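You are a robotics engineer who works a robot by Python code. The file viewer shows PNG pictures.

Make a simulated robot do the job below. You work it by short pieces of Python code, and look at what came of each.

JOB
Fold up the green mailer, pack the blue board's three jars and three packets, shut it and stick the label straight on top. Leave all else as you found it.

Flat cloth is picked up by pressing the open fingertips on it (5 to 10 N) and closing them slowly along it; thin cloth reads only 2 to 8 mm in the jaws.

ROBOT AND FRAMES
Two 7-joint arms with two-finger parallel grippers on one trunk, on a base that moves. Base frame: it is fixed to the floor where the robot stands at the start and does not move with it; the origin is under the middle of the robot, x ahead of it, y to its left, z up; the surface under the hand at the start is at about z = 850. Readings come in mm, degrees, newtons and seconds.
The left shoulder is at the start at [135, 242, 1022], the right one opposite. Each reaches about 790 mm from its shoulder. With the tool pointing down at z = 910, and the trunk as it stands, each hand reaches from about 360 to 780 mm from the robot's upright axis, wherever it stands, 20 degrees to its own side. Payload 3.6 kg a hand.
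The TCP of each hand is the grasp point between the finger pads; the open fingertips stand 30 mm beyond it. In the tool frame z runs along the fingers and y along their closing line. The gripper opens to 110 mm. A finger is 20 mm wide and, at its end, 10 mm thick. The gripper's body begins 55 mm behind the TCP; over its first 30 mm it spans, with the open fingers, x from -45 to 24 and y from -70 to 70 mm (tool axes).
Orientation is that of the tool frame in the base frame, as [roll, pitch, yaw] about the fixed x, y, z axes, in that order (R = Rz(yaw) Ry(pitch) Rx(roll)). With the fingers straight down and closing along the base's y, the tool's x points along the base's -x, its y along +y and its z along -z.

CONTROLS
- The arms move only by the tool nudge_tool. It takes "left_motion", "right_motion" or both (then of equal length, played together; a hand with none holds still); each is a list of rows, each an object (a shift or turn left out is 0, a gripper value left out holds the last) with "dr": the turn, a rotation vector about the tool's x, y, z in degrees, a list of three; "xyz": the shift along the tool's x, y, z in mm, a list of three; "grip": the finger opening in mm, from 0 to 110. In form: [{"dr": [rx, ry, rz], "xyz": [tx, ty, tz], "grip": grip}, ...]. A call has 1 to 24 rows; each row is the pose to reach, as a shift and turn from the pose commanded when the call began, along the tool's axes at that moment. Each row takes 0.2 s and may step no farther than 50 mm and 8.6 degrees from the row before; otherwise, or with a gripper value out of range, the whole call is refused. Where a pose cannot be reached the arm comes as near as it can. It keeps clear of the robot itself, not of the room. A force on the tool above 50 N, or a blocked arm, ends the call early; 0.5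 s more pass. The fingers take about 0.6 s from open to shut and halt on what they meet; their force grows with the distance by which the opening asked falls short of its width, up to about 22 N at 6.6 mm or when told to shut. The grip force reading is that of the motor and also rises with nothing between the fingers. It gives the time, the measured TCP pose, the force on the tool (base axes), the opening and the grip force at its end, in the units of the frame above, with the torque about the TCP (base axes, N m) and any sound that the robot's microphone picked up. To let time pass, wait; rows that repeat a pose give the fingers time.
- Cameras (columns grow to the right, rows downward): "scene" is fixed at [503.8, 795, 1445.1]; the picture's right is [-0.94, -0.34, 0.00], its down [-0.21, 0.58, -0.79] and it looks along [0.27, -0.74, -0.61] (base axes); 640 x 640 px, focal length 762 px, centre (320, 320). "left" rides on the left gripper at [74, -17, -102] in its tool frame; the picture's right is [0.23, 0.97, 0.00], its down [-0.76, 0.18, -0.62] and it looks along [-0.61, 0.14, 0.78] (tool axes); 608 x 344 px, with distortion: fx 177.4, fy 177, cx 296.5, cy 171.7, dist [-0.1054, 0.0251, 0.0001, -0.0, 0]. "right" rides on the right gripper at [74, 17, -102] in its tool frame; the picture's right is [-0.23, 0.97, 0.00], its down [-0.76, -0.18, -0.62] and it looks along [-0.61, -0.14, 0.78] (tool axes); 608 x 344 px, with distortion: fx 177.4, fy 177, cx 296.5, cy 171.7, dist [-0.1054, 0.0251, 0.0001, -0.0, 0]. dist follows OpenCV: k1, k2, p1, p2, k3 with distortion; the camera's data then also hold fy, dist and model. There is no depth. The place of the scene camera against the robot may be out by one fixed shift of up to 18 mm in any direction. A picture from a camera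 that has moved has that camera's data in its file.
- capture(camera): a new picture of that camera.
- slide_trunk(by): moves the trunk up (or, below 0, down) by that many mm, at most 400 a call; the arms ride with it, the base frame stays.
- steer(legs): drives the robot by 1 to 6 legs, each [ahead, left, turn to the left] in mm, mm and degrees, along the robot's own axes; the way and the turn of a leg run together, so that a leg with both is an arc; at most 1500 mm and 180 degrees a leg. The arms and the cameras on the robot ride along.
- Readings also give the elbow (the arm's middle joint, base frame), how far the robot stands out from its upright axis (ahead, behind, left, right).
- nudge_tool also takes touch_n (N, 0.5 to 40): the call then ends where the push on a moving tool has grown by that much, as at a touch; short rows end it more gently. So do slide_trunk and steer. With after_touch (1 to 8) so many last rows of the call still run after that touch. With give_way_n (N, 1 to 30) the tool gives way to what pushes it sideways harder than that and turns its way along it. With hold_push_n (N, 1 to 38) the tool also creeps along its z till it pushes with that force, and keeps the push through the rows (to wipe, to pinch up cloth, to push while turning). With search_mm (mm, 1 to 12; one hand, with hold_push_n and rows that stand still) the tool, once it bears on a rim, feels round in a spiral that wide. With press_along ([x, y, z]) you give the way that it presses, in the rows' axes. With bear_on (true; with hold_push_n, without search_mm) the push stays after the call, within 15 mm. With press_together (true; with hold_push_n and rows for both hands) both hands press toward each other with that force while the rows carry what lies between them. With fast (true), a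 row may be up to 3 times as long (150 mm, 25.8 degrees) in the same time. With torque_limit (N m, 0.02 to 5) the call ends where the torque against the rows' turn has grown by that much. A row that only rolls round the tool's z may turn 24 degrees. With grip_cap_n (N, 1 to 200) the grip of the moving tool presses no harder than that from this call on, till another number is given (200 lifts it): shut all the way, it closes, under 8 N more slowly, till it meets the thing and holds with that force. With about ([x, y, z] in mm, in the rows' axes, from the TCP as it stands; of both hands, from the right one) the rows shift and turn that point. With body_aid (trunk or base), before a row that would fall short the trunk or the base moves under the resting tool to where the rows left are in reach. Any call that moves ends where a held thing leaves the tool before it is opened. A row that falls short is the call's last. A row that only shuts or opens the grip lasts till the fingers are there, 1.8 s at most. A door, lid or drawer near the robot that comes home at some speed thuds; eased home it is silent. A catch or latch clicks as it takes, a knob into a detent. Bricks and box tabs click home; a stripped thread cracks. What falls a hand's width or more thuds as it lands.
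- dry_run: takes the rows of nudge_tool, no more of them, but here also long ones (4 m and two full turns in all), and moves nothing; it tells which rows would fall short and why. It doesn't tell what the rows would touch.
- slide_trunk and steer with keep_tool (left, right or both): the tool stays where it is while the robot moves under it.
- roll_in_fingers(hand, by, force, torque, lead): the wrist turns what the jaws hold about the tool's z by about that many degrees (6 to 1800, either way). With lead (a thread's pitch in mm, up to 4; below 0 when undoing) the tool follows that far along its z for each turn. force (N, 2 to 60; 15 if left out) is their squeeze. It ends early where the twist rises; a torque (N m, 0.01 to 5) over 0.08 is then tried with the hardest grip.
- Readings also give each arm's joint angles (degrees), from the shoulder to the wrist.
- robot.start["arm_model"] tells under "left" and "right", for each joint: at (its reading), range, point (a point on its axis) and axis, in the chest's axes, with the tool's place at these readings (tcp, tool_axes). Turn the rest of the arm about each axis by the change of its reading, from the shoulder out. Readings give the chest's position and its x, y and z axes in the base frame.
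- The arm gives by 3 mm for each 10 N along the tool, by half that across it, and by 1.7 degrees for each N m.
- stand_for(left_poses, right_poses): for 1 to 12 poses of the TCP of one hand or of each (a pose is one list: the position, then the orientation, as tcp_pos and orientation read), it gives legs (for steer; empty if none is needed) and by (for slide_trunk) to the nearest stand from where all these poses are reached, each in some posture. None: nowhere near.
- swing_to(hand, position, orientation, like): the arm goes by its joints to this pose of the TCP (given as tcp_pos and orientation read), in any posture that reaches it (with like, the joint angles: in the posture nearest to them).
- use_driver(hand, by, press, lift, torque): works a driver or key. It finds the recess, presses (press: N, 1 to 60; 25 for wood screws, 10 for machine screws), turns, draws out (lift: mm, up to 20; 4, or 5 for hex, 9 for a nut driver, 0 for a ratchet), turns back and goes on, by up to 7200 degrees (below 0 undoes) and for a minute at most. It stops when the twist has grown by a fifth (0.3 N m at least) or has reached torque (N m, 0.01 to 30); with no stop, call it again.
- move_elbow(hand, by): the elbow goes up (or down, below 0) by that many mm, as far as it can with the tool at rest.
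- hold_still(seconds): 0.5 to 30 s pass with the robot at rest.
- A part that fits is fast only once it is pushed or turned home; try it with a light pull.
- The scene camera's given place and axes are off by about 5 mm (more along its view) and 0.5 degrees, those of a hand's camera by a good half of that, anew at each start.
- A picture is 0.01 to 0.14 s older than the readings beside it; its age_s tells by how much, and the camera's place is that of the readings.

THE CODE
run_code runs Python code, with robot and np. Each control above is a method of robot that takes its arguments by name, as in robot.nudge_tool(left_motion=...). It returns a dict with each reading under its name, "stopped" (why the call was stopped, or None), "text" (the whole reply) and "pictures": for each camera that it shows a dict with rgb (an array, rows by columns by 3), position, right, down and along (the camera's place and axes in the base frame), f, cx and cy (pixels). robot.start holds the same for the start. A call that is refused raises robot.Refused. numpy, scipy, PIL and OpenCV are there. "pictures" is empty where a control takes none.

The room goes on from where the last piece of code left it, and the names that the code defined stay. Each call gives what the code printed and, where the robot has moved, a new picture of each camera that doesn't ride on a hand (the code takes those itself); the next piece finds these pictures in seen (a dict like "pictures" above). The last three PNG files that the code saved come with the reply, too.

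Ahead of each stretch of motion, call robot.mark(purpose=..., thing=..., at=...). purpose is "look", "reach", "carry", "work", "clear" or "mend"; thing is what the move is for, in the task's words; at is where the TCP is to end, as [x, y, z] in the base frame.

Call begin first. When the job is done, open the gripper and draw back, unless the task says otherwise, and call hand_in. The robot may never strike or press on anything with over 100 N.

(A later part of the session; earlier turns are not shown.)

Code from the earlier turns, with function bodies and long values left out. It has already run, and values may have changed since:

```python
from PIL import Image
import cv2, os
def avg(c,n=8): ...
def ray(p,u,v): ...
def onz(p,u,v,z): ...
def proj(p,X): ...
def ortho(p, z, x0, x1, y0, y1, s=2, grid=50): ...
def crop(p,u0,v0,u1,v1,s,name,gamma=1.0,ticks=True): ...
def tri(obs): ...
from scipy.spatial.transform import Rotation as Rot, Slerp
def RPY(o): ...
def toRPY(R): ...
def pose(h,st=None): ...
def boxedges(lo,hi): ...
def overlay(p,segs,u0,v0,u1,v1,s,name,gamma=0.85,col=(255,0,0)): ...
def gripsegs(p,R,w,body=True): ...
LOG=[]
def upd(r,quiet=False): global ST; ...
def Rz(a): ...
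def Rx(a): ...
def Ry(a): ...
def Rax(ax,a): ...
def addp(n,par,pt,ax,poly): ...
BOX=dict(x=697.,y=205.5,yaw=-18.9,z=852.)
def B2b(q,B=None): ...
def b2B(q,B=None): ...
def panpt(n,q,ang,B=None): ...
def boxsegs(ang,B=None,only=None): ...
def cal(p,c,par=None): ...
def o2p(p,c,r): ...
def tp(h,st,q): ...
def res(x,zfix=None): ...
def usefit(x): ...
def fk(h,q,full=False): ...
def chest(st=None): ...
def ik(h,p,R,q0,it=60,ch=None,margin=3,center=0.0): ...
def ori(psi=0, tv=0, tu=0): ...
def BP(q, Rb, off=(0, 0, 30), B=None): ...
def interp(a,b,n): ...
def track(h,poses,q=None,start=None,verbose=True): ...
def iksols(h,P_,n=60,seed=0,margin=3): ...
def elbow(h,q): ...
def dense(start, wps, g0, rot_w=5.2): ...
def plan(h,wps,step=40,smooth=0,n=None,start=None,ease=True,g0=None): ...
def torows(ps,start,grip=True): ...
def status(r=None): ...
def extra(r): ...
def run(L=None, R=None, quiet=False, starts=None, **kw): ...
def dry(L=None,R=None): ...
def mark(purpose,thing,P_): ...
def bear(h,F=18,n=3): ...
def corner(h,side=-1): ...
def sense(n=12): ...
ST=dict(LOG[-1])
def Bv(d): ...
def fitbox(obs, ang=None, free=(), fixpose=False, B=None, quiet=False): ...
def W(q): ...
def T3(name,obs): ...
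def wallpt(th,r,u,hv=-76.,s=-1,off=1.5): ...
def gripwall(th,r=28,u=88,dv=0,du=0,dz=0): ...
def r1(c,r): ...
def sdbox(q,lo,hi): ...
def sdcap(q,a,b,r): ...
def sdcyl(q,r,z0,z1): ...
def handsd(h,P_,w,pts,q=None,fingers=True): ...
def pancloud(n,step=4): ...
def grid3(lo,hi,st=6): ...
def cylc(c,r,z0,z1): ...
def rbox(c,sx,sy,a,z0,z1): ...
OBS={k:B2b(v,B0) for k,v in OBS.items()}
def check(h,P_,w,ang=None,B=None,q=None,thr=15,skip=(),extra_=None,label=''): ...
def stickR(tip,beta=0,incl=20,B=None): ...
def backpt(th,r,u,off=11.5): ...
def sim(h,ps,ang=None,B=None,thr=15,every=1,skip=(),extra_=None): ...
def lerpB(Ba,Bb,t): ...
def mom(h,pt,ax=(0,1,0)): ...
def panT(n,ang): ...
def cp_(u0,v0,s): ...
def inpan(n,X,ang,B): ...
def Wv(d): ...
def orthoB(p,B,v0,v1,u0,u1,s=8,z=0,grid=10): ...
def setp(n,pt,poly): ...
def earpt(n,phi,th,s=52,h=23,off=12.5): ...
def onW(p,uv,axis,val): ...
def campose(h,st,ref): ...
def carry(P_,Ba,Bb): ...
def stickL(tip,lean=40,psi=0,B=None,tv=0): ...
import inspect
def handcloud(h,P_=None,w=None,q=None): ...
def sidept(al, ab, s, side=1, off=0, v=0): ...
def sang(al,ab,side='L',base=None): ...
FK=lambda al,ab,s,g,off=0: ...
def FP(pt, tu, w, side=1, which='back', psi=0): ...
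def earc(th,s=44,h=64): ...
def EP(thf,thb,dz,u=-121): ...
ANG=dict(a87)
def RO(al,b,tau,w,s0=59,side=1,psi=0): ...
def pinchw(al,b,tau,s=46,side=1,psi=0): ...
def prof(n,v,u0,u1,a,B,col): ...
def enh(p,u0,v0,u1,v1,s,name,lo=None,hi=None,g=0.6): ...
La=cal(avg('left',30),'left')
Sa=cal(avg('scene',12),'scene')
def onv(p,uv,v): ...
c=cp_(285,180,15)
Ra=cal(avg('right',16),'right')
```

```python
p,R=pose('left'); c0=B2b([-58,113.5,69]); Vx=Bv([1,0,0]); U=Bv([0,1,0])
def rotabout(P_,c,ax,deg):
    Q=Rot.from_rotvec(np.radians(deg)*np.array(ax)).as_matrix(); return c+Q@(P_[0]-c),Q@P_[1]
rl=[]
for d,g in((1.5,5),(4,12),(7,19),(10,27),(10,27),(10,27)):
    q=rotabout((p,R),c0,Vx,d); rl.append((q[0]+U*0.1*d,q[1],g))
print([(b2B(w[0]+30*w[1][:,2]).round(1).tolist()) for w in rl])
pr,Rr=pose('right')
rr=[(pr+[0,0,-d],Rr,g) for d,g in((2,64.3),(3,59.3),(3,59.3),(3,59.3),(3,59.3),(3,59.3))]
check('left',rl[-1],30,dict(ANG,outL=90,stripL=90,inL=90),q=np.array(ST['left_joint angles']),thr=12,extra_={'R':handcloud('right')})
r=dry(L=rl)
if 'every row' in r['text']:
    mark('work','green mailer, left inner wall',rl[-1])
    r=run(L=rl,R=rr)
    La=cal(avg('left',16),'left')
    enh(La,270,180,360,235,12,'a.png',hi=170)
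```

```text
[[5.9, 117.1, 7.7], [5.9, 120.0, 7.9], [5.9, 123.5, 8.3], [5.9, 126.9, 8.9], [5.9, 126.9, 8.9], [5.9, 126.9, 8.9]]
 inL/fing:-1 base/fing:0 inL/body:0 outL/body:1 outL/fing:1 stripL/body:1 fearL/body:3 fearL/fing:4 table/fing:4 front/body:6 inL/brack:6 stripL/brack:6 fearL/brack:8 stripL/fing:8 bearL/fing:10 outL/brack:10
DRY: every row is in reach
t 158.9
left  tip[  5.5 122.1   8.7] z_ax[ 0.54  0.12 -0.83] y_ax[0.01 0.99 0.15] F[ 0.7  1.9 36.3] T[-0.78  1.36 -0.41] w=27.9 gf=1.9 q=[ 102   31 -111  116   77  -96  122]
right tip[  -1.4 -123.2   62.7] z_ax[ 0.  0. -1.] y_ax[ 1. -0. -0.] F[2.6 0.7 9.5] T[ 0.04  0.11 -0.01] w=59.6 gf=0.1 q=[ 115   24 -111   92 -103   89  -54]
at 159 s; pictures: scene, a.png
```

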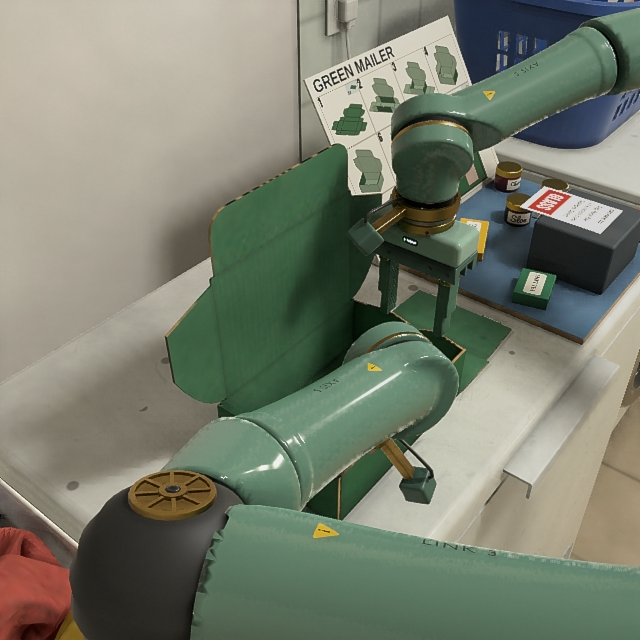

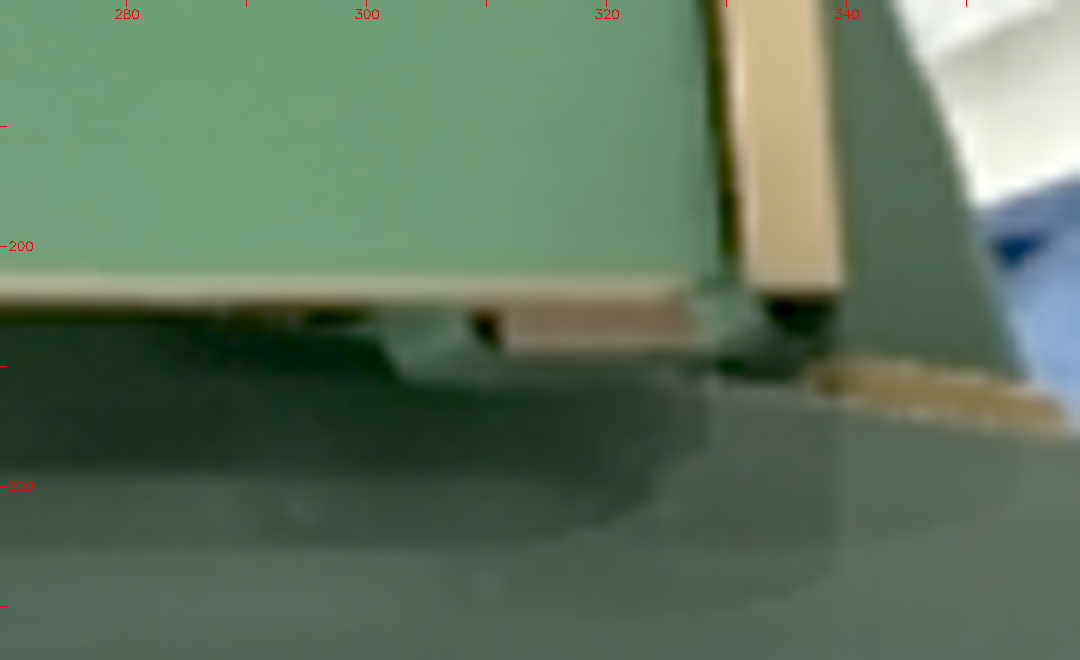

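```python
print(r['text']); print([k for k in r.keys()])
print(set(k for l in LOG for k in l.keys()))
La=cal(avg('left',20),'left')
c=cp_(270,180,12)
for n,uv,v in(('strip top in',c(500,352),-71),('strip top out',c(697,348),-71),('outer top in',c(748,290),-75.7),('outer top out',c(843,293),-75.7),
  ('front top outer edge',c(100,272),-77),('front top outer edge',c(660,278),-77)):
    print(n,onv(La,uv,v))
crop(La,0,0,608,344,2,'b.png',0.7)
```

```text
time: 158.9
left_tcp_pos: [693.5, 350.6, 886.2]
left_orientation: [169.7, 32.3, 156.3]
left_contact_force: [1.2, 1.6, 36.3]
left_mean force: [0.83, 1.33, 35.39]
left_torque: [-0.33, 1.53, -0.41]
left_width: 27.9
left_gripper_force: 1.9
left_joint angles: [101.5, 31.3, -110.8, 116.5, 76.6, -95.9, 121.8]
left_elbow: [634.1, 629.3, 1139.5]
right_tcp_pos: [628.9, 117.5, 945.3]
right_orientation: [-180.0, -0.1, 72.2]
right_contact_force: [2.7, -0.1, 9.5]
right_mean force: [2.23, 0.1, 10.04]
right_torque: [0.07, 0.09, -0.01]
right_width: 59.6
right_gripper_force: 0.1
right_joint angles: [114.6, 24.1, -111.3, 91.5, -103.1, 88.6, -53.5]
right_elbow: [413.8, -60.1, 1204.0]
left joints allow a turn about the tool's z of: [310.0, -50.0]
right joints allow a turn about the tool's z of: [250.0, -120.0]
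trunk travel left (down, up): [-260.0, 503.0]
robot x, y, heading: [160.9, 385.6, -18.6]
stands out: [583.0, 274.0, 449.0, 417.0]
chest position: [226.2, 365.5, 1147.5]
chest axes: [[0.9319, -0.3131, -0.1829], [0.3185, 0.9479, 0.0001], [0.1734, -0.0584, 0.9831]]
stops so far: 1, the hardest at 63 N
['stopped', 'text', 'time', 'left_tcp_pos', 'left_orientation', 'left_contact_force', 'left_mean force', 'left_torque', 'left_width', 'left_gripper_force', 'left_joint angles', 'left_elbow', 'right_tcp_pos', 'right_orientation', 'right_contact_force', 'right_mean force', 'right_torque', 'right_width', 'right_gripper_force', 'right_joint angles', 'right_elbow', "left joints allow a turn about the tool's z of", "right joints allow a turn about the tool's z of", 'trunk travel left (down, up)', 'robot x, y, heading', 'stands out', 'chest position', 'chest axes', 'stops so far', 'pictures']
{'left_still pressing with', "right joints allow a turn about the tool's z of", 'stopped in row 5 (left hand)', 'stands out', 'right_mean force', 'left_orientation', 'left_elbow', 'left_torque', 'text', 'stops so far', 'left_contact_force', 'chest axes', 'left_width', 'stopped in row 4 (right hand)', 'robot x, y, heading', 'right_elbow', "left joints allow a turn about the tool's z of", 'stopped', 'left_mean force', 'right_orientation', 'right_joint angles', 'stopped in row 7 (left hand)', 'left_tcp_pos', 'time', 'chest position', 'left_gripper_force', 'right_gripper_force', 'stopped in row 7 (right hand)', 'right_torque', 'left_joint angles', 'trunk travel left (down, up)', 'right_contact_force', 'right_width', 'right_still pressing with', 'right_tcp_pos'}
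strip top in [-71.   112.88  69.46]
strip top out [-71.   118.61  69.4 ]
outer top in [-75.7  118.36  68.4 ]
outer top out [-75.7  121.03  68.5 ]
front top outer edge [-77.   101.38  68.15]
front top outer edge [-77.   115.49  68.26]
at 159 s; pictures: b.png
```

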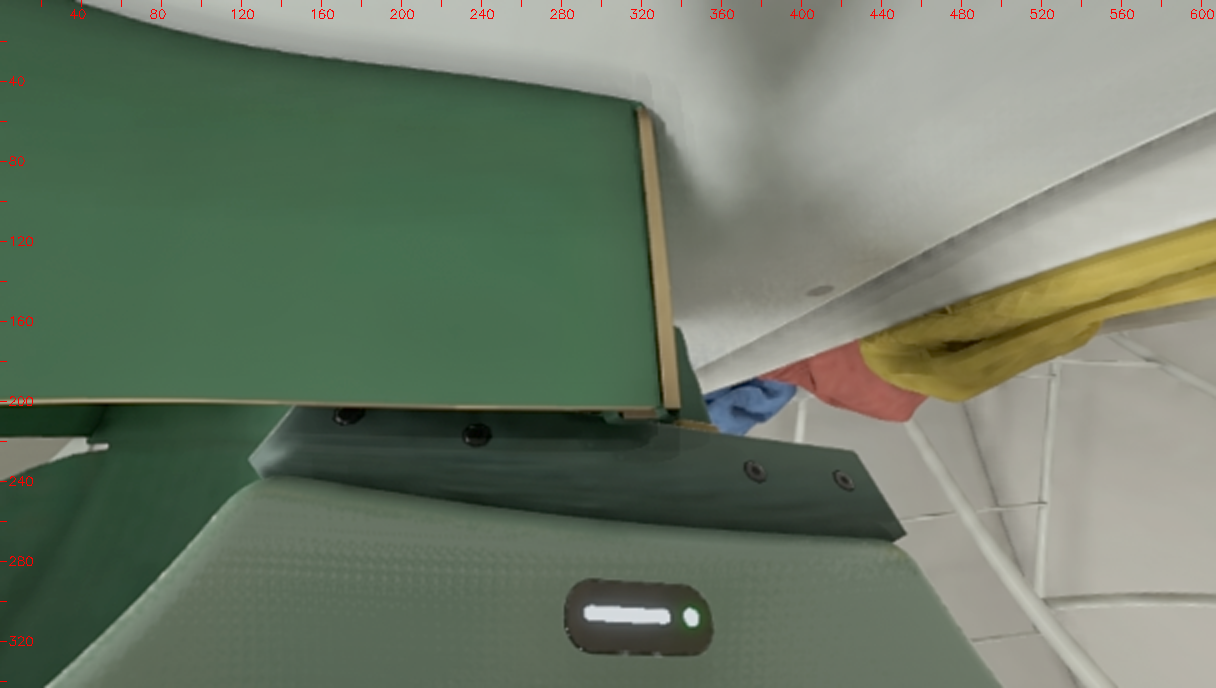

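```python
Sb=cal(avg('scene',16),'scene')
def pair(p,q,box,s,name,g=0.6):
    u0,v0,u1,v1=box
    o=[cv2.resize((255*(x['rgb'][v0:v1,u0:u1]/255.)**g).astype(np.uint8),None,fx=s,fy=s,interpolation=cv2.INTER_CUBIC) for x in(p,q)]
    Image.fromarray(np.concatenate(o,1)).save(name)
pair(Sa,Sb,(315,490,360,535),12,'a.png'); pair(Sa,Sb,(200,385,245,430),12,'b.png')
def shift(p,q,box):
    u0,v0,u1,v1=box; A=p['rgb'][v0:v1,u0:u1].mean(2).astype(np.float32); B_=q['rgb'][v0:v1,u0:u1].mean(2).astype(np.float32)
    M=np.eye(2,3,dtype=np.float32); cv2.findTransformECC(A,B_,M,cv2.MOTION_TRANSLATION,(3,200,1e-6),None,1); return M[:,2].round(2)
for n,bx in(('FL',(326,512,350,530)),('BL',(208,396,226,414)),('RF',(498,318,518,336)),('RB',(408,282,430,298))): print(n,shift(Sa,Sb,bx))
print(proj(Sb,B2b([-75,118,0]))-proj(Sb,B2b([-75,117,0])),proj(Sb,B2b([-74,117,0]))-proj(Sb,B2b([-75,117,0])))
```

```text
FL [ 8.88 -8.39]
BL [0.45 0.72]
RF [ 0.04 -0.02]
RB [-0.01  0.06]
[-0.62  0.69] [-0.84 -0.53]
at 159 s; pictures: a.png, b.png
```

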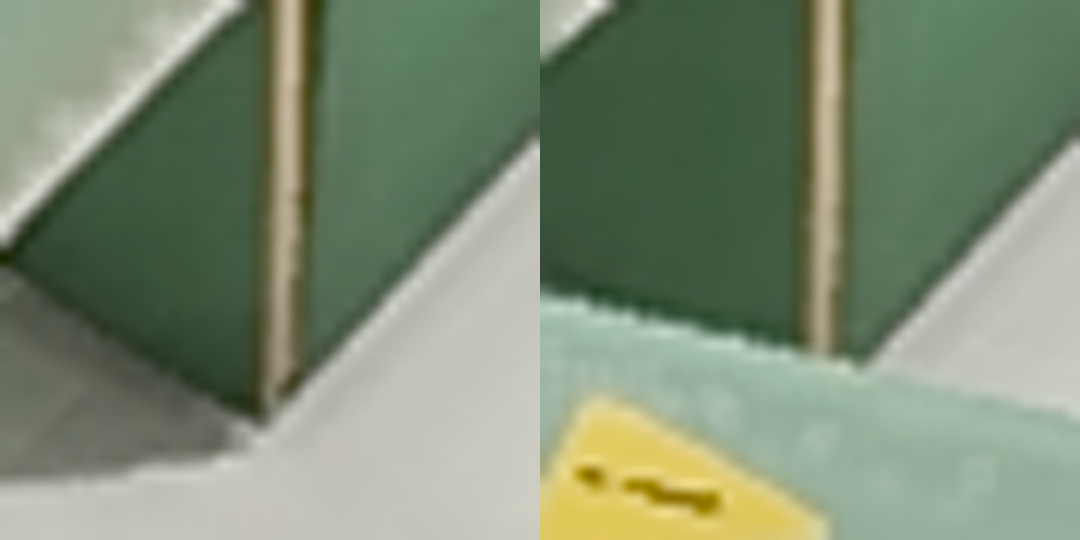

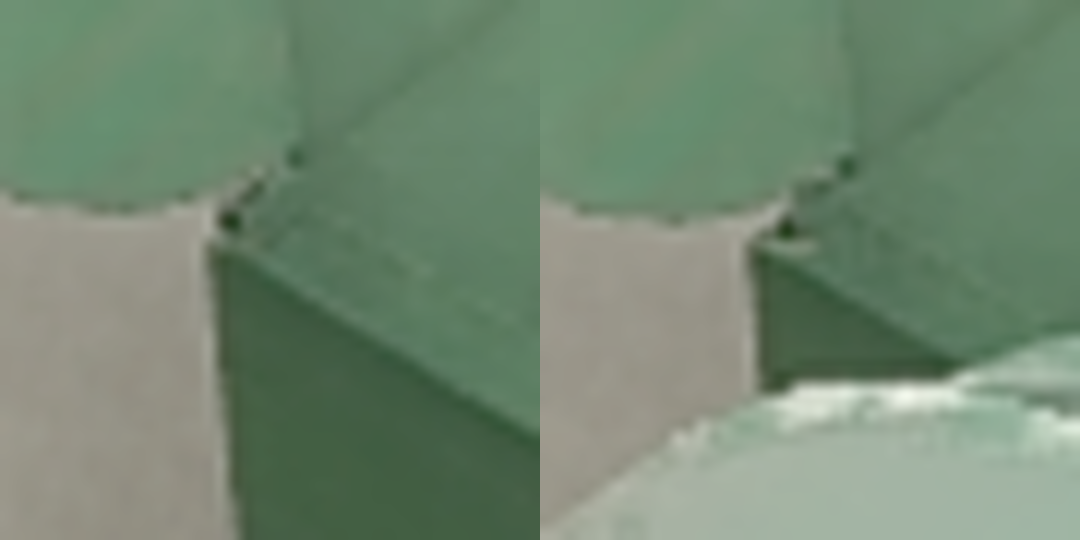

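```python
p,R=pose('left'); c0=B2b([-57,111.5,69])
rl=[]
for d,g in((-1.5,27),(-3,27),(-3.5,23.5),(-3.5,20),(-3.5,20),(-3.5,20)):
    q=rotabout((p,R),c0,U,d); rl.append((q[0],q[1],g))
print([(b2B(w[0]+30*w[1][:,2]).round(1).tolist()) for w in rl])
check('left',rl[-1],22,dict(ANG,outL=90,stripL=90,inL=90),q=np.array(ST['left_joint angles']),thr=12,extra_={'R':handcloud('right')})
if b2B(rl[-1][0]+30*rl[-1][1][:,2])[2]>10:
    mark('work','green mailer, left inner wall',rl[-1])
    r=run(L=rl,grip_cap_n=200)
    La=cal(avg('left',16),'left')
    enh(La,270,180,360,235,12,'a.png',hi=170)
```

```text
[[7.1, 122.1, 10.4], [8.6, 122.1, 12.1], [9.1, 122.1, 12.6], [9.1, 122.1, 12.6], [9.1, 122.1, 12.6], [9.1, 122.1, 12.6]]
 inL/fing:-1 inL/body:0 outL/body:1 stripL/body:1 outL/fing:2 fearL/body:3 base/fing:4 stripL/brack:4 fearL/fing:5 inL/brack:5 front/body:6 stripL/fing:6 bearL/fing:7 table/fing:7 fearL/brack:8 outL/brack:8
t 160.2
left  tip[  8.3 121.    9.1] z_ax[ 0.58  0.11 -0.81] y_ax[0.01 0.99 0.15] F[ 0.3 -0.9 32.1] T[-0.71  1.98 -0.5 ] w=23.0 gf=5.6 q=[ 101   32 -111  118   74  -96  123]
right tip[  -1.4 -123.3   62.7] z_ax[ 0.  0. -1.] y_ax[ 1. -0. -0.] F[ 1.   1.5 10. ] T[ 0.06  0.06 -0.05] w=59.6 gf=0.0 q=[ 115   24 -111   92 -103   89  -54]
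at 160 s; pictures: scene, a.png
```

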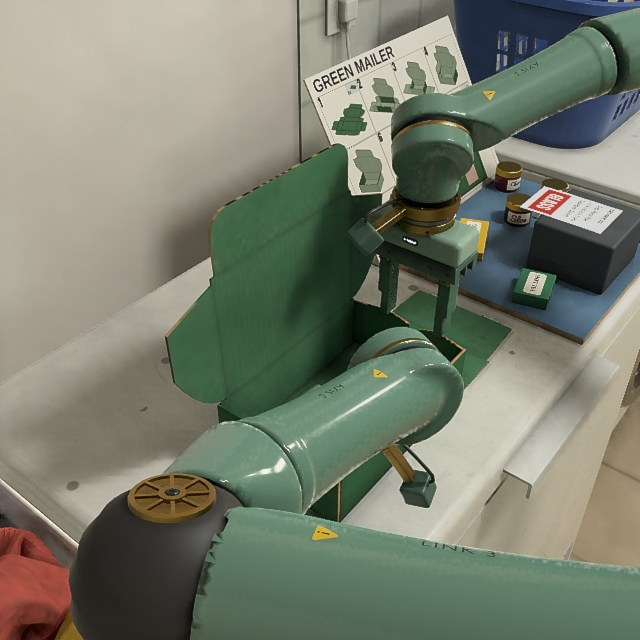

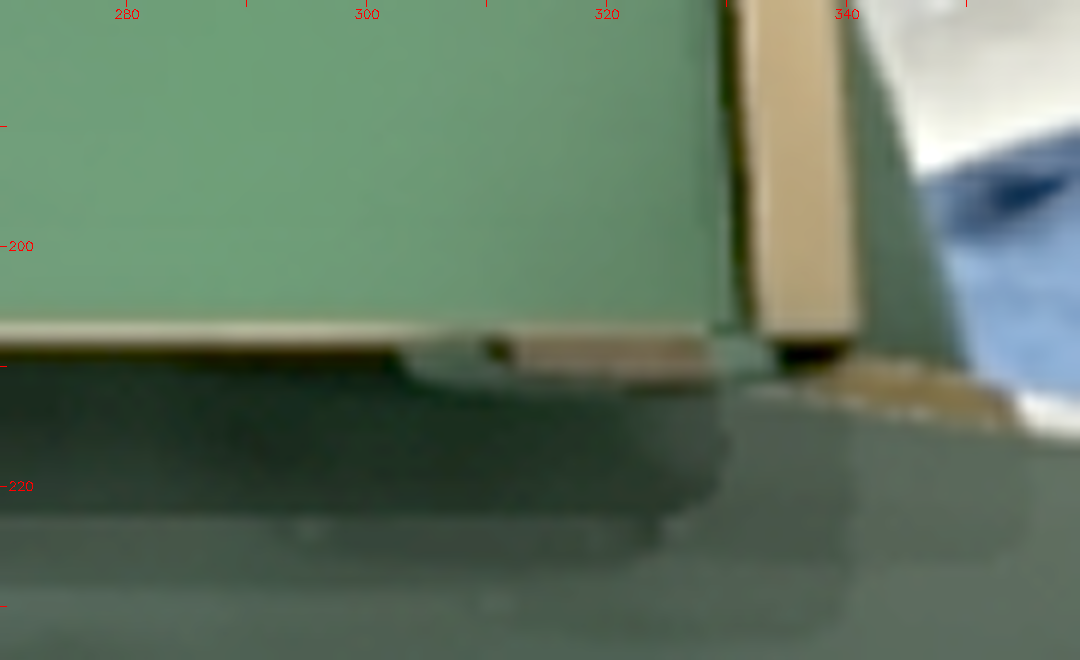

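```python
p,R=pose('left')
rl=[(p+[0,0,4],R,20),(p+[0,0,7]-U*1.0,R,15),(p+[0,0,8]-U*2,R,10),(p+[0,0,8]-U*2,R,10),(p+[0,0,8]-U*2,R,10),(p+[0,0,8]-U*2,R,10)]
mark('work','green mailer, left inner wall',rl[-1])
r=run(L=rl)
La=cal(avg('left',16),'left')
enh(La,270,180,360,235,12,'a.png',hi=170)
print(b2B(pose('left')[0]+pose('left')[1]@[0,-ST['left_width']/2,30]))
```

```text
t 161.5
left  tip[  8.2 119.5  10.7] z_ax[ 0.58  0.11 -0.81] y_ax[0.01 0.99 0.14] F[-1.7 -4.8 14.3] T[-1.09  1.65 -0.74] w=16.2 gf=14.5 q=[ 102   31 -112  118   74  -96  124]
right tip[  -1.1 -123.7   62.7] z_ax[ 0.  0. -1.] y_ax[ 1. -0. -0.] F[ 0.3 -0.7  9.5] T[0.05 0.05 0.01] w=60.1 gf=0.7 q=[ 114   24 -111   92 -103   89  -54]
[  8.14 111.49   9.54]
at 162 s; pictures: scene, a.png
```

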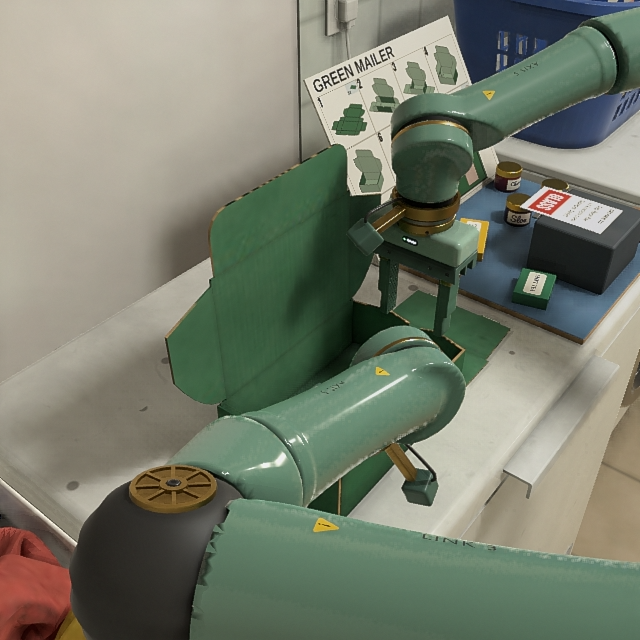

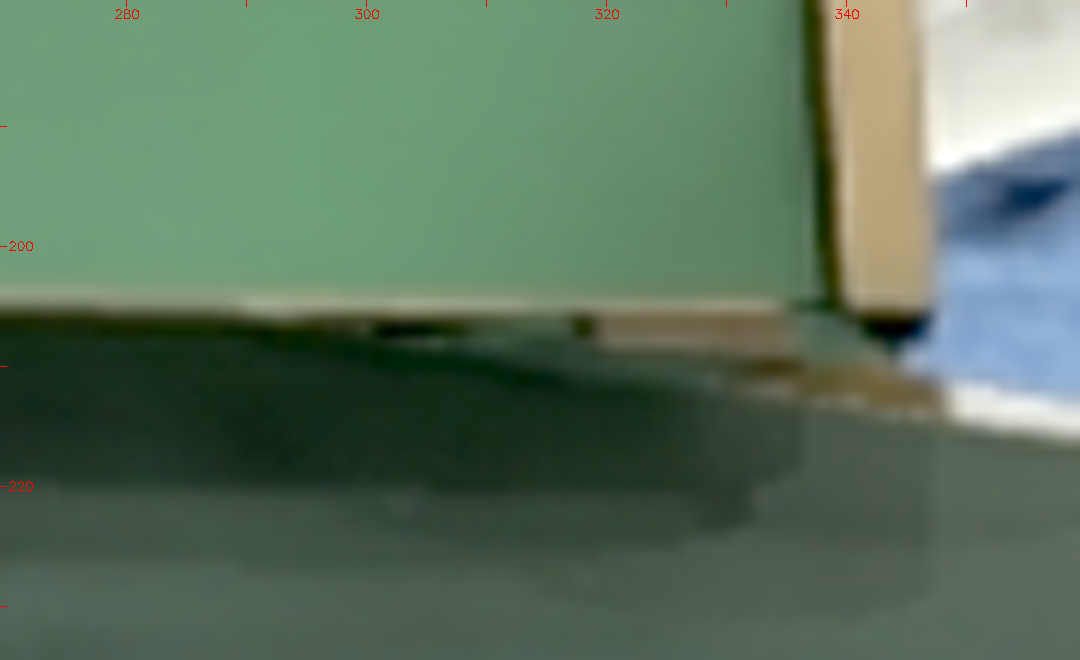

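```python
p,R=pose('left')
wl=[(*BP([6,117,22],ori(0,-26,-3)),30),(*BP([0,115.5,36],ori(0,0,0)),30)]
rl=[(p,R,26),(p+[0,0,5],R,30)]
rl+=plan('left',wl,n=6,smooth=4,start=rl[-1][:2],g0=30)
sim('left',rl,dict(ANG,outL=90,stripL=90,inL=90),thr=8)
mark('clear','green mailer, left inner wall',rl[-1])
r=run(L=rl)
La=cal(avg('left',20),'left'); Sa=cal(avg('scene',12),'scene')
enh(La,260,30,360,200,7,'b.png',hi=150); crop(Sa,325,455,360,495,22,'c.png',0.6)
```

```text
l0 e=0 inL/body:0 outL/body:0 stripL/body:1 base/fing:2 fearL/body:2 inL/fing:3 front/body:5 table/fing:6 bearL/fing:7 outL/fing:7 stripL/brack:8
l1 e=0 inL/body:5 inL/fing:5 outL/body:5 stripL/body:6 base/fing:7 fearL/body:7
l2 e=0 inL/fing:7
l3 e=0 
l4 e=0 
l5 e=0 
l6 e=0 
l7 e=0 
t 164.3
left  tip[  1.6 119.   30. ] z_ax[ 0.04  0.04 -1.  ] y_ax[-0.02  1.    0.04] F[ 0.1 -0.2 -0.4] T[0.03 0.02 0.01] w=30.6 gf=0.1 q=[ 105   30 -104   95  118  -95   97]
right tip[  -1.  -123.5   62.4] z_ax[-0.  0. -1.] y_ax[ 1. -0. -0.] F[-2.4 -1.7 11.9] T[ 0.03 -0.01  0.  ] w=58.9 gf=0.0 q=[ 115   24 -111   92 -103   89  -53]
at 164 s; pictures: scene, b.png, c.png
```

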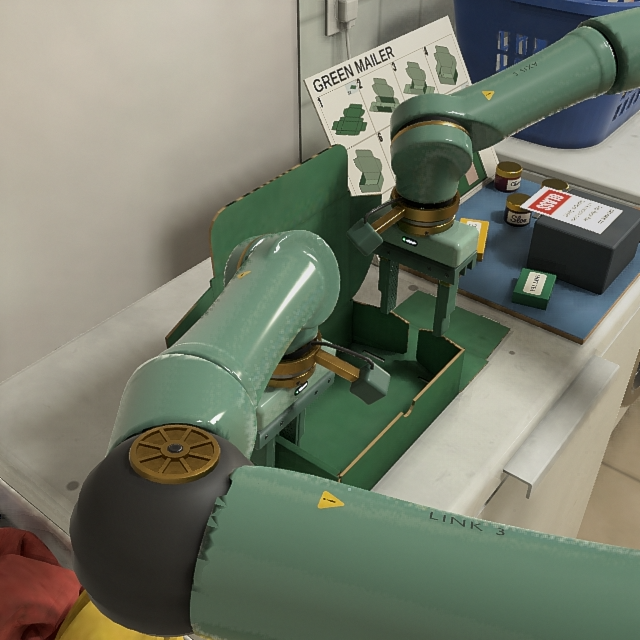

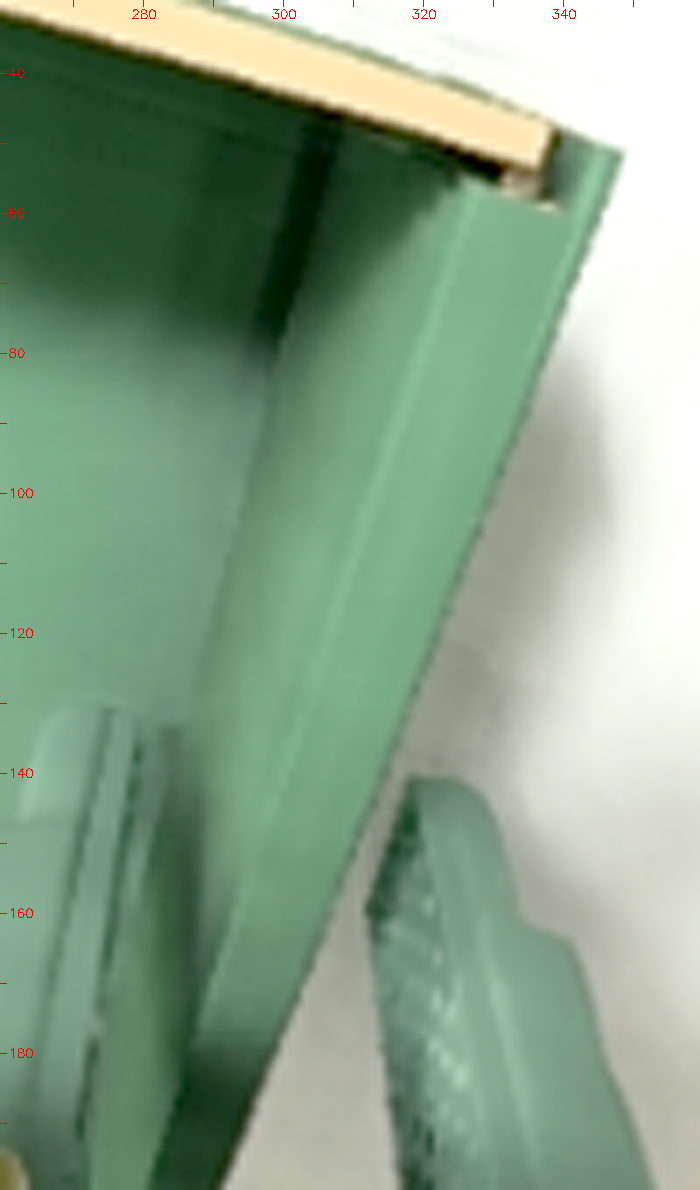

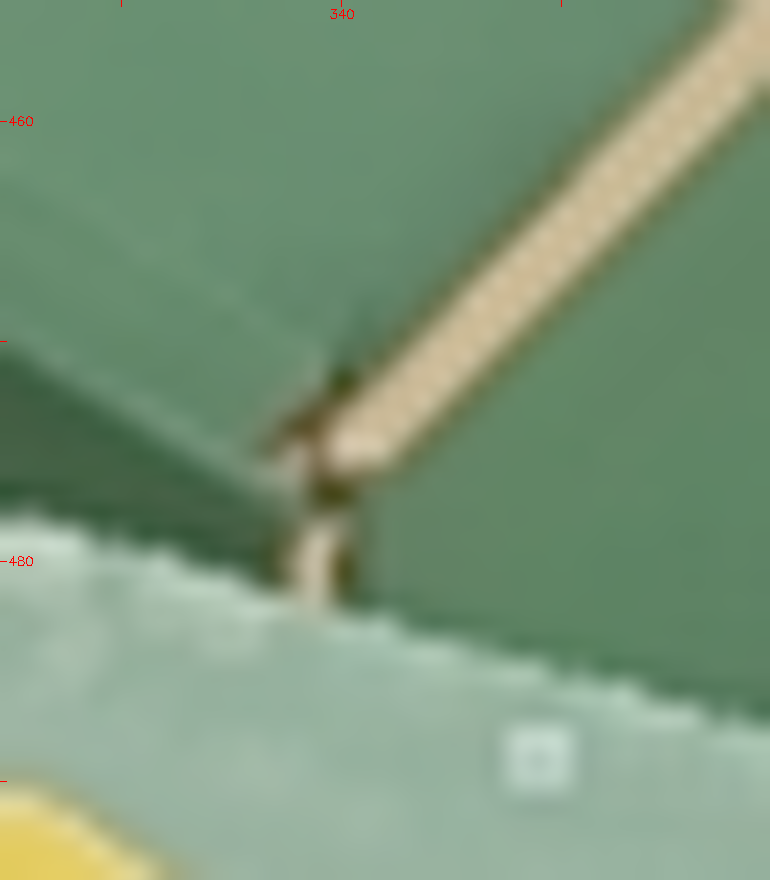

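```python
def onzb(p,uv,z):
    o,d=ray(p,*uv); o=b2B(o); d=Rz(-BOX['yaw'])@d
    return (o+d*(z-o[2])/d[2]).round(2)
La=cal(avg('left',40),'left')
q=enh(La,275,35,355,135,12,'a.png',lo=0,hi=130,g=0.5)
c=cp_(260,30,7)
for n,uv,z in(('foot front',c(340,118),1.5),('foot',c(282,345),1.5),('foot tab',c(240,490),0),('outer top corner',c(623,152),68),('outer edge',c(390,780),68),('inner top',c(465,180),68),('inner top2',c(290,770),68),('front corner',c(548,150),67.5)):
    print(n,onzb(La,uv,z))
print(r['text'])
```

```text
foot front [-69.41 111.07   1.5 ]
foot [-45.13 111.28   1.5 ]
foot tab [-26.59 110.92   0.  ]
outer top corner [-76.32 122.27  68.  ]
outer edge [-28.   122.64  68.  ]
inner top [-72.   113.08  68.  ]
inner top2 [-26.89 114.11  68.  ]
front corner [-75.05 117.71  67.5 ]
time: 164.3
left_tcp_pos: [703.8, 346.7, 912.5]
left_orientation: [177.9, 2.5, 163.6]
left_contact_force: [0.0, -0.2, -0.4]
left_torque: [0.03, 0.01, 0.01]
left_width: 30.6
left_gripper_force: 0.1
left_joint angles: [104.8, 29.5, -103.5, 95.3, 118.0, -94.9, 96.6]
left_elbow: [633.9, 617.9, 1160.9]
right_tcp_pos: [629.2, 117.2, 945.0]
right_orientation: [-180.0, 0.0, 72.2]
right_contact_force: [-2.8, -0.9, 11.9]
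right_torque: [0.02, -0.02, 0.0]
right_width: 58.9
right_gripper_force: 0.0
right_joint angles: [114.6, 24.1, -111.4, 91.7, -103.2, 88.6, -53.4]
right_elbow: [410.3, -60.7, 1205.3]
left joints allow a turn about the tool's z of: [300.0, -100.0]
trunk travel left (down, up): [-260.0, 503.0]
robot x, y, heading: [160.9, 385.6, -18.6]
stands out: [584.0, 274.0, 440.0, 417.0]
chest position: [227.4, 365.8, 1148.4]
chest axes: [[0.9318, -0.313, -0.1837], [0.3185, 0.9479, 0.0], [0.1742, -0.0585, 0.983]]
stops so far: 1, the hardest at 63 N
at 164 s; pictures: a.png
```

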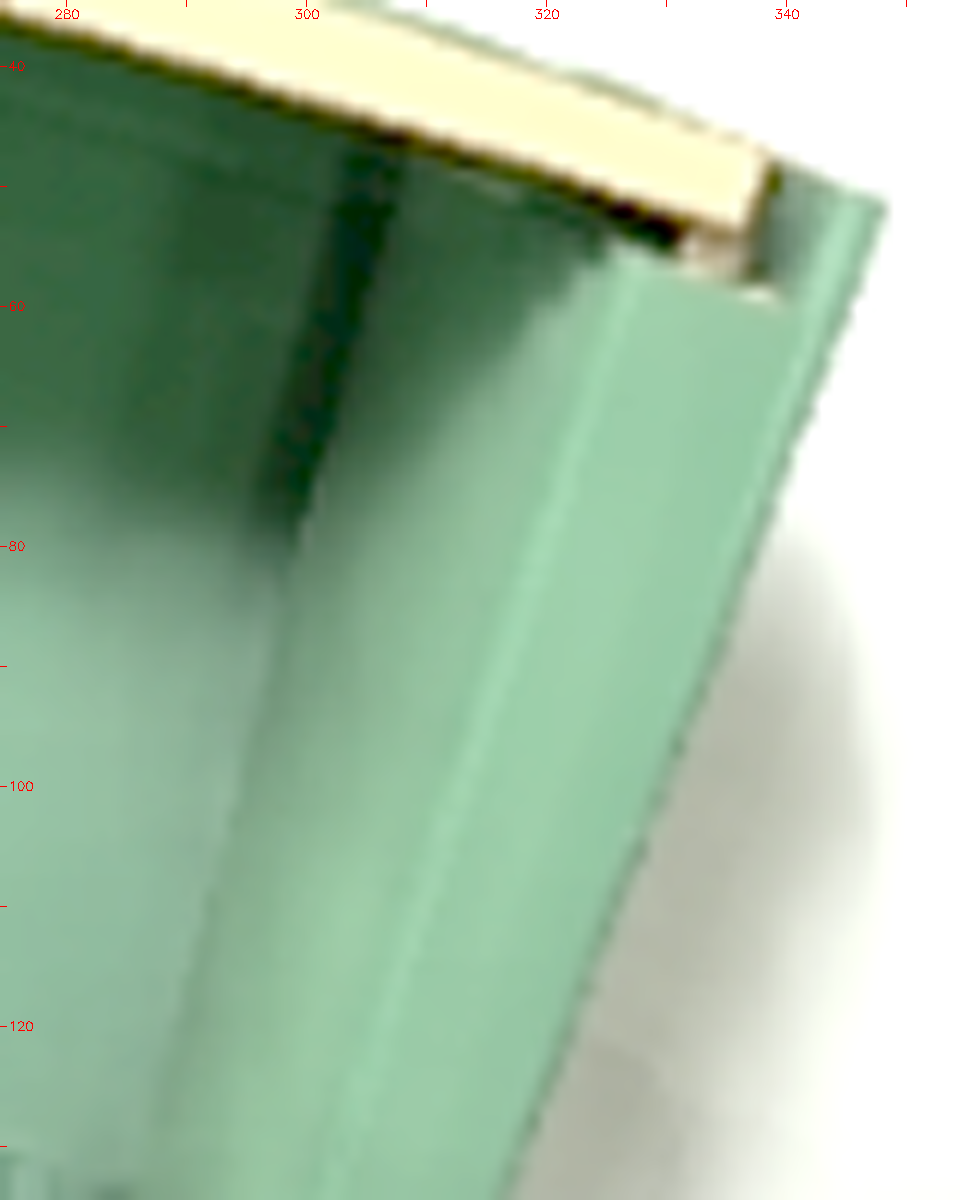

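```python
for l in LOG:
    if 112<l['time']<125:
        p,R=pose('left',l); w=l['left_width']; Rb=Rz(-BOX['yaw'])@R
        print(l['time'],l['stopped'],'outer tip',b2B(p+R@[0,w/2,30]).round(1),'z',Rb[:,2].round(2),'w',w,'gf',l['left_gripper_force'],'F',(Rz(-BOX['yaw'])@np.array(l['left_contact_force'])).round(1),'FR',np.round(l['right_contact_force'],1))
import linecache
ks=sorted([k for k in linecache.cache if k.startswith('code')],key=lambda s:int(s[4:]))
print(ks[-30:])
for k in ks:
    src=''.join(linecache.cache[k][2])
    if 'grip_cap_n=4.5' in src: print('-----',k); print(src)
```

```text
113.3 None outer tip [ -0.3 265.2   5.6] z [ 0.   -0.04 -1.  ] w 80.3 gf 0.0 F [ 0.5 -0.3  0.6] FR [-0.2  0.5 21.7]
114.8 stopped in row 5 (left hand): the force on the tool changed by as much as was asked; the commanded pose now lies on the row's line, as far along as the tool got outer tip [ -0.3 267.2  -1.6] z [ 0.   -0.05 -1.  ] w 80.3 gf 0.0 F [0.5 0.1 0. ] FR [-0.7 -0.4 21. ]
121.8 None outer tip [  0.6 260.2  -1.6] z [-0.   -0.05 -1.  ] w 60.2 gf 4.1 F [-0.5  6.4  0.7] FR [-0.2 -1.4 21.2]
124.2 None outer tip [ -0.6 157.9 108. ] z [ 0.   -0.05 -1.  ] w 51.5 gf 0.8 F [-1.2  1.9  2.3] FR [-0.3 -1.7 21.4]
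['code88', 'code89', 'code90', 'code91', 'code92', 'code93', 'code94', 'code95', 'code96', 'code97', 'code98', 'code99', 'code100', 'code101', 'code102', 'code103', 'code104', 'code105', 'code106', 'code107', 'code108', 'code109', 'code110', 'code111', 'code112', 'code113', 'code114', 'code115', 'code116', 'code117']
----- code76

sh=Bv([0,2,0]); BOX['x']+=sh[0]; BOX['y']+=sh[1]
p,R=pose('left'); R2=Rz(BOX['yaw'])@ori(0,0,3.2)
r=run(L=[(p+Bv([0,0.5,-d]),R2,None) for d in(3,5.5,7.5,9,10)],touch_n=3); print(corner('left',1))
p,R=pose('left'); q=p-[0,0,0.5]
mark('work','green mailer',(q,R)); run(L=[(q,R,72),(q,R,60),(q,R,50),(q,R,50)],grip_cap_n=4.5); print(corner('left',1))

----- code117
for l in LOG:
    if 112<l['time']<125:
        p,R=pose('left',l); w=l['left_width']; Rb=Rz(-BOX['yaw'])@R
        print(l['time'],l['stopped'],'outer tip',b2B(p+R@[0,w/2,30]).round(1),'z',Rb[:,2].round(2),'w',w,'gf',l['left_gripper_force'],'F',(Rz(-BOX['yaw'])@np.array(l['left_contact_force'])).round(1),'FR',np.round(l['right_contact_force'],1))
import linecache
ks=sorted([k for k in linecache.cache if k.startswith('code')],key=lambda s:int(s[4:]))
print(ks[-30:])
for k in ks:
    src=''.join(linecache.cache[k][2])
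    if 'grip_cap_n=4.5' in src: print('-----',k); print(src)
at 164 s; pictures: none, as the robot has not moved
```

```python
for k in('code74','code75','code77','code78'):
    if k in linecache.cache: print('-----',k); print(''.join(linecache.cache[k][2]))
Sa=cal(avg('scene',12),'scene'); Ra=cal(avg('right',12),'right')
a=dict(ANG,outL=90,stripL=90,inL=90,front=89,back=89)
overlay(Sa,boxsegs(a,only=['outL','stripL','front','fearR','bearR','inR','outR','base']),300,260,560,500,4,'c.png',0.7)
overlay(Ra,boxsegs(a,only=['fearR','bearR','front','back','base','inR','outR']),150,50,450,230,4,'b.png',0.6)
```

```text
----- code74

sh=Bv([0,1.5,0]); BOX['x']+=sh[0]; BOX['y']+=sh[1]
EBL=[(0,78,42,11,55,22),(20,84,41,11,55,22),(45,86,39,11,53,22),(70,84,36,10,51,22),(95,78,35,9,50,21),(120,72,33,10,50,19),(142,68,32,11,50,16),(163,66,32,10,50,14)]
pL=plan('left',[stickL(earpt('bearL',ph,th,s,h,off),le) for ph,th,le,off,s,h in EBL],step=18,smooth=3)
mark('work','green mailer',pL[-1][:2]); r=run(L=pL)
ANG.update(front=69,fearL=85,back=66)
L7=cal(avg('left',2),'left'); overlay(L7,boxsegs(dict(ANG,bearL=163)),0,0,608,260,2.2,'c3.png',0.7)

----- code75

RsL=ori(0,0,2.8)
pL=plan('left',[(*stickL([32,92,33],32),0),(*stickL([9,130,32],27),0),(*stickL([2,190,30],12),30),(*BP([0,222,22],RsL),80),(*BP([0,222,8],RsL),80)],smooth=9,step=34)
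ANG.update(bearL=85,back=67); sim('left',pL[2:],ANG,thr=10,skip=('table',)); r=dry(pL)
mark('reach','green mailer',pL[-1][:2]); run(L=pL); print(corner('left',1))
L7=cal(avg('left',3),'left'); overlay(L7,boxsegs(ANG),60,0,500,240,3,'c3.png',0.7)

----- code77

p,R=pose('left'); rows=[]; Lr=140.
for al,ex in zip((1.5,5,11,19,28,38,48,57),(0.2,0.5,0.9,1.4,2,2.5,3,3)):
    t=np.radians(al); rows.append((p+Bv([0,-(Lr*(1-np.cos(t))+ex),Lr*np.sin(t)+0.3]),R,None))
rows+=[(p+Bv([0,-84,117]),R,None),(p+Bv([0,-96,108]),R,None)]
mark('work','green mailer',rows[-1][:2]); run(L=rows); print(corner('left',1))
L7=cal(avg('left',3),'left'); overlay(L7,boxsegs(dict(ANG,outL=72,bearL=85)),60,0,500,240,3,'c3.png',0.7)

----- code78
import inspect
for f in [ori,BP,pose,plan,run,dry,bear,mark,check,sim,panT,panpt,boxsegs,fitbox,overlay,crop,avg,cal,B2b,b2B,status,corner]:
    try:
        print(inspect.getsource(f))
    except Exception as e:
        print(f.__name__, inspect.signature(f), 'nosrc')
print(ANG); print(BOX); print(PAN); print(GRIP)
at 164 s; pictures: c.png, b.png
```

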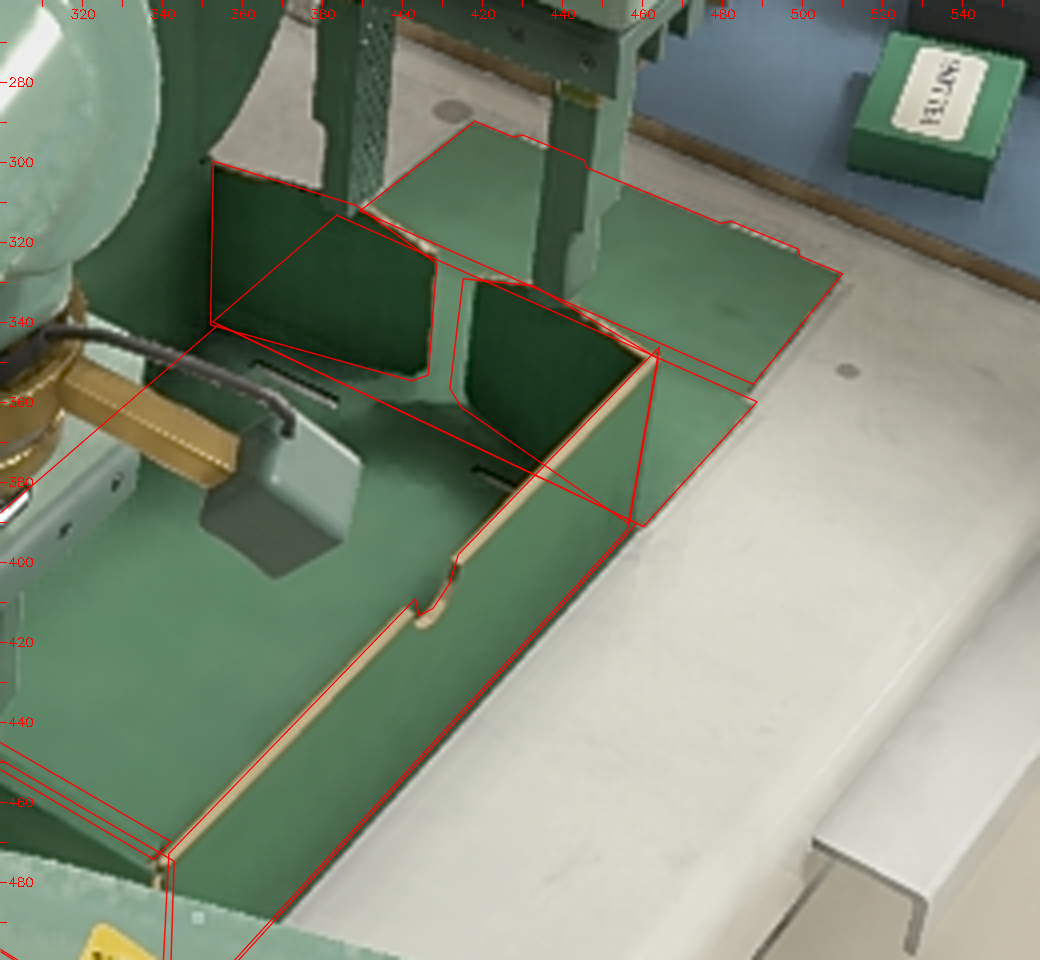

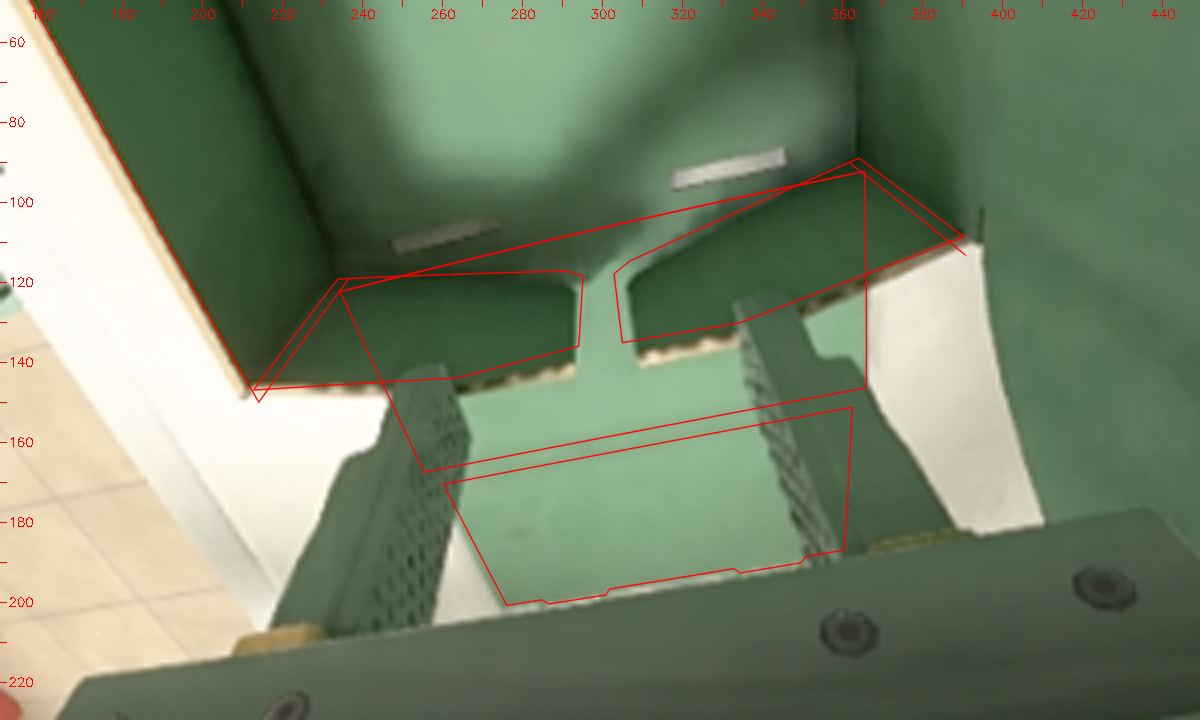

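```python
ANG.update(outL=90,stripL=90,inL=90,fearL=90,bearL=90,front=89,back=89,fearR=76,bearR=76)
RsR=ori(0,0,-3.0)
# left: commanded pose is off the measured one by nothing now
wl=[(*BP([0,116,88],ori(0,0,0)),30),(*BP([0,50,92],ori(0,0,0)),55),(*BP([0,45,50],ori(0,0,0)),70),(*BP([0,45,4],ori(0,0,0)),70)]
wr=[(*BP([-4,-126,88],ori(-90,0,0)),60),(*BP([-18,-170,92],ori(-70,0,0)),64),(*BP([-8,-215,62],ori(-22,0,-2)),74),(*BP([0,-222.5,32],RsR),78),(*BP([0,-222.5,14],RsR),78)]
rl=plan('left',wl,n=16,smooth=9); rr=plan('right',wr,n=16,smooth=12)
sim('left',rl,ANG,thr=9); sim('right',rr,ANG,thr=12)
for i in range(0,16,2): check('right',rr[i],rr[i][2],None,thr=30,extra_={'L':handcloud('left',rl[i],rl[i][2])},skip=list(OBS),label='LR')
r=dry(L=rl,R=rr)
# later poses of the right hand
late=[RO(31,40,15,40,side=-1),RO(72,110,21,62,side=-1),RO(84,200,18,52,side=-1),(*BP([7,-113,17],ori(0,-34,0)),9),(*BP([7,-120,10],ori(0,-37,9)),16)]
r=dry(R=[rr[-1]]+late)
LC={'L':handcloud('left',rl[-1],70)}
for w in late: check('right',w,w[2],ANG,thr=25,extra_=LC,skip=('inR','outR','stripR','fearR','bearR','base','table'))
```

```text
l0 e=0 stripL/fing:6 bearL/fing:7 fearL/fing:7 inL/fing:7
l1 e=0 stripL/fing:6 bearL/fing:8 fearL/fing:8 inL/fing:8
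l2 e=0 stripL/fing:7 inL/fing:8
l3 e=0 
l4 e=0 
l5 e=0 
l6 e=0 
l7 e=0 
l8 e=0 
l9 e=0 
l10 e=0 
l11 e=0 
l12 e=0 
l13 e=0 
l14 e=0 
l15 e=0 base/fing:4 table/fing:7
r0 e=0 wingR/body:10 lid/body:11 tuck/body:11
r1 e=0 
r2 e=0 
r3 e=0 
r4 e=0 
r5 e=0 
r6 e=0 
r7 e=0 
r8 e=0 
r9 e=0 
r10 e=0 
r11 e=0 
r12 e=0 
r13 e=0 
r14 e=0 
r15 e=0 
LR 
LR 
LR 
LR 
LR 
LR 
LR 
LR 
DRY: every row is in reach
DRY: every row is in reach
 
 
 
 front/body:14 L/body:22 front/brack:24
 front/body:-1 front/brack:16 L/body:17
at 164 s; pictures: scene
```

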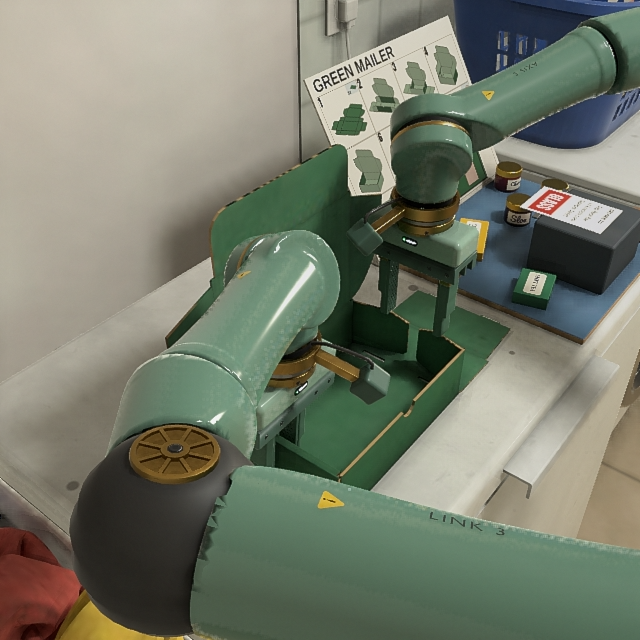

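```python
mark('reach','green mailer, right side wall',rr[-1])
r=run(L=rl,R=rr)
Sa=cal(avg('scene',8),'scene'); Ra=cal(avg('right',8),'right')
mark('work','green mailer',BP([0,45,0],ori(0,0,0)))
r=bear('left',22)
Sa=cal(avg('scene',8),'scene'); Ra=cal(avg('right',8),'right'); La=cal(avg('left',8),'left')
overlay(Ra,boxsegs(ANG,only=['fearR','bearR','front','back','base','inR','outR']),180,0,520,230,3,'b.png',0.7)
crop(La,0,0,608,344,2,'a.png',0.6)
print(corner('right',-1))
```

```text
t 168.9
left  tip[ 1.  44.5  3.7] z_ax[ 0. -0. -1.] y_ax[-0.  1. -0.] F[-0.   1.4  0.2] T[ 0.01 -0.02  0.  ] w=69.8 gf=0.0 q=[ 101   18 -103   86  119  -92   96]
right tip[   2.1 -223.     8.4] z_ax[-0.    0.05 -1.  ] y_ax[-0.    1.    0.05] F[-0.4 -0.2 -0.2] T[-0.01  0.01  0.03] w=78.0 gf=0.0 q=[ 113   38 -119   95 -102   78 -151]
  >> None []
left  tip[ 1.7 45.3  0.8] z_ax[ 0. -0. -1.] y_ax[-0.  1. -0.] F[-2.1  2.2 22.4] T[0.24 0.12 0.01] w=69.8 gf=0.0 q=[ 100   18 -103   85  118  -91   96]
right tip[   1.4 -223.6    9.7] z_ax[ 0.    0.05 -1.  ] y_ax[-0.    1.    0.05] F[0.5 0.2 0.2] T[0. 0. 0.] w=78.0 gf=0.0 q=[ 113   38 -119   95 -102   78 -151]
[   1.47 -262.51    7.58]
at 170 s; pictures: scene, b.png, a.png
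```

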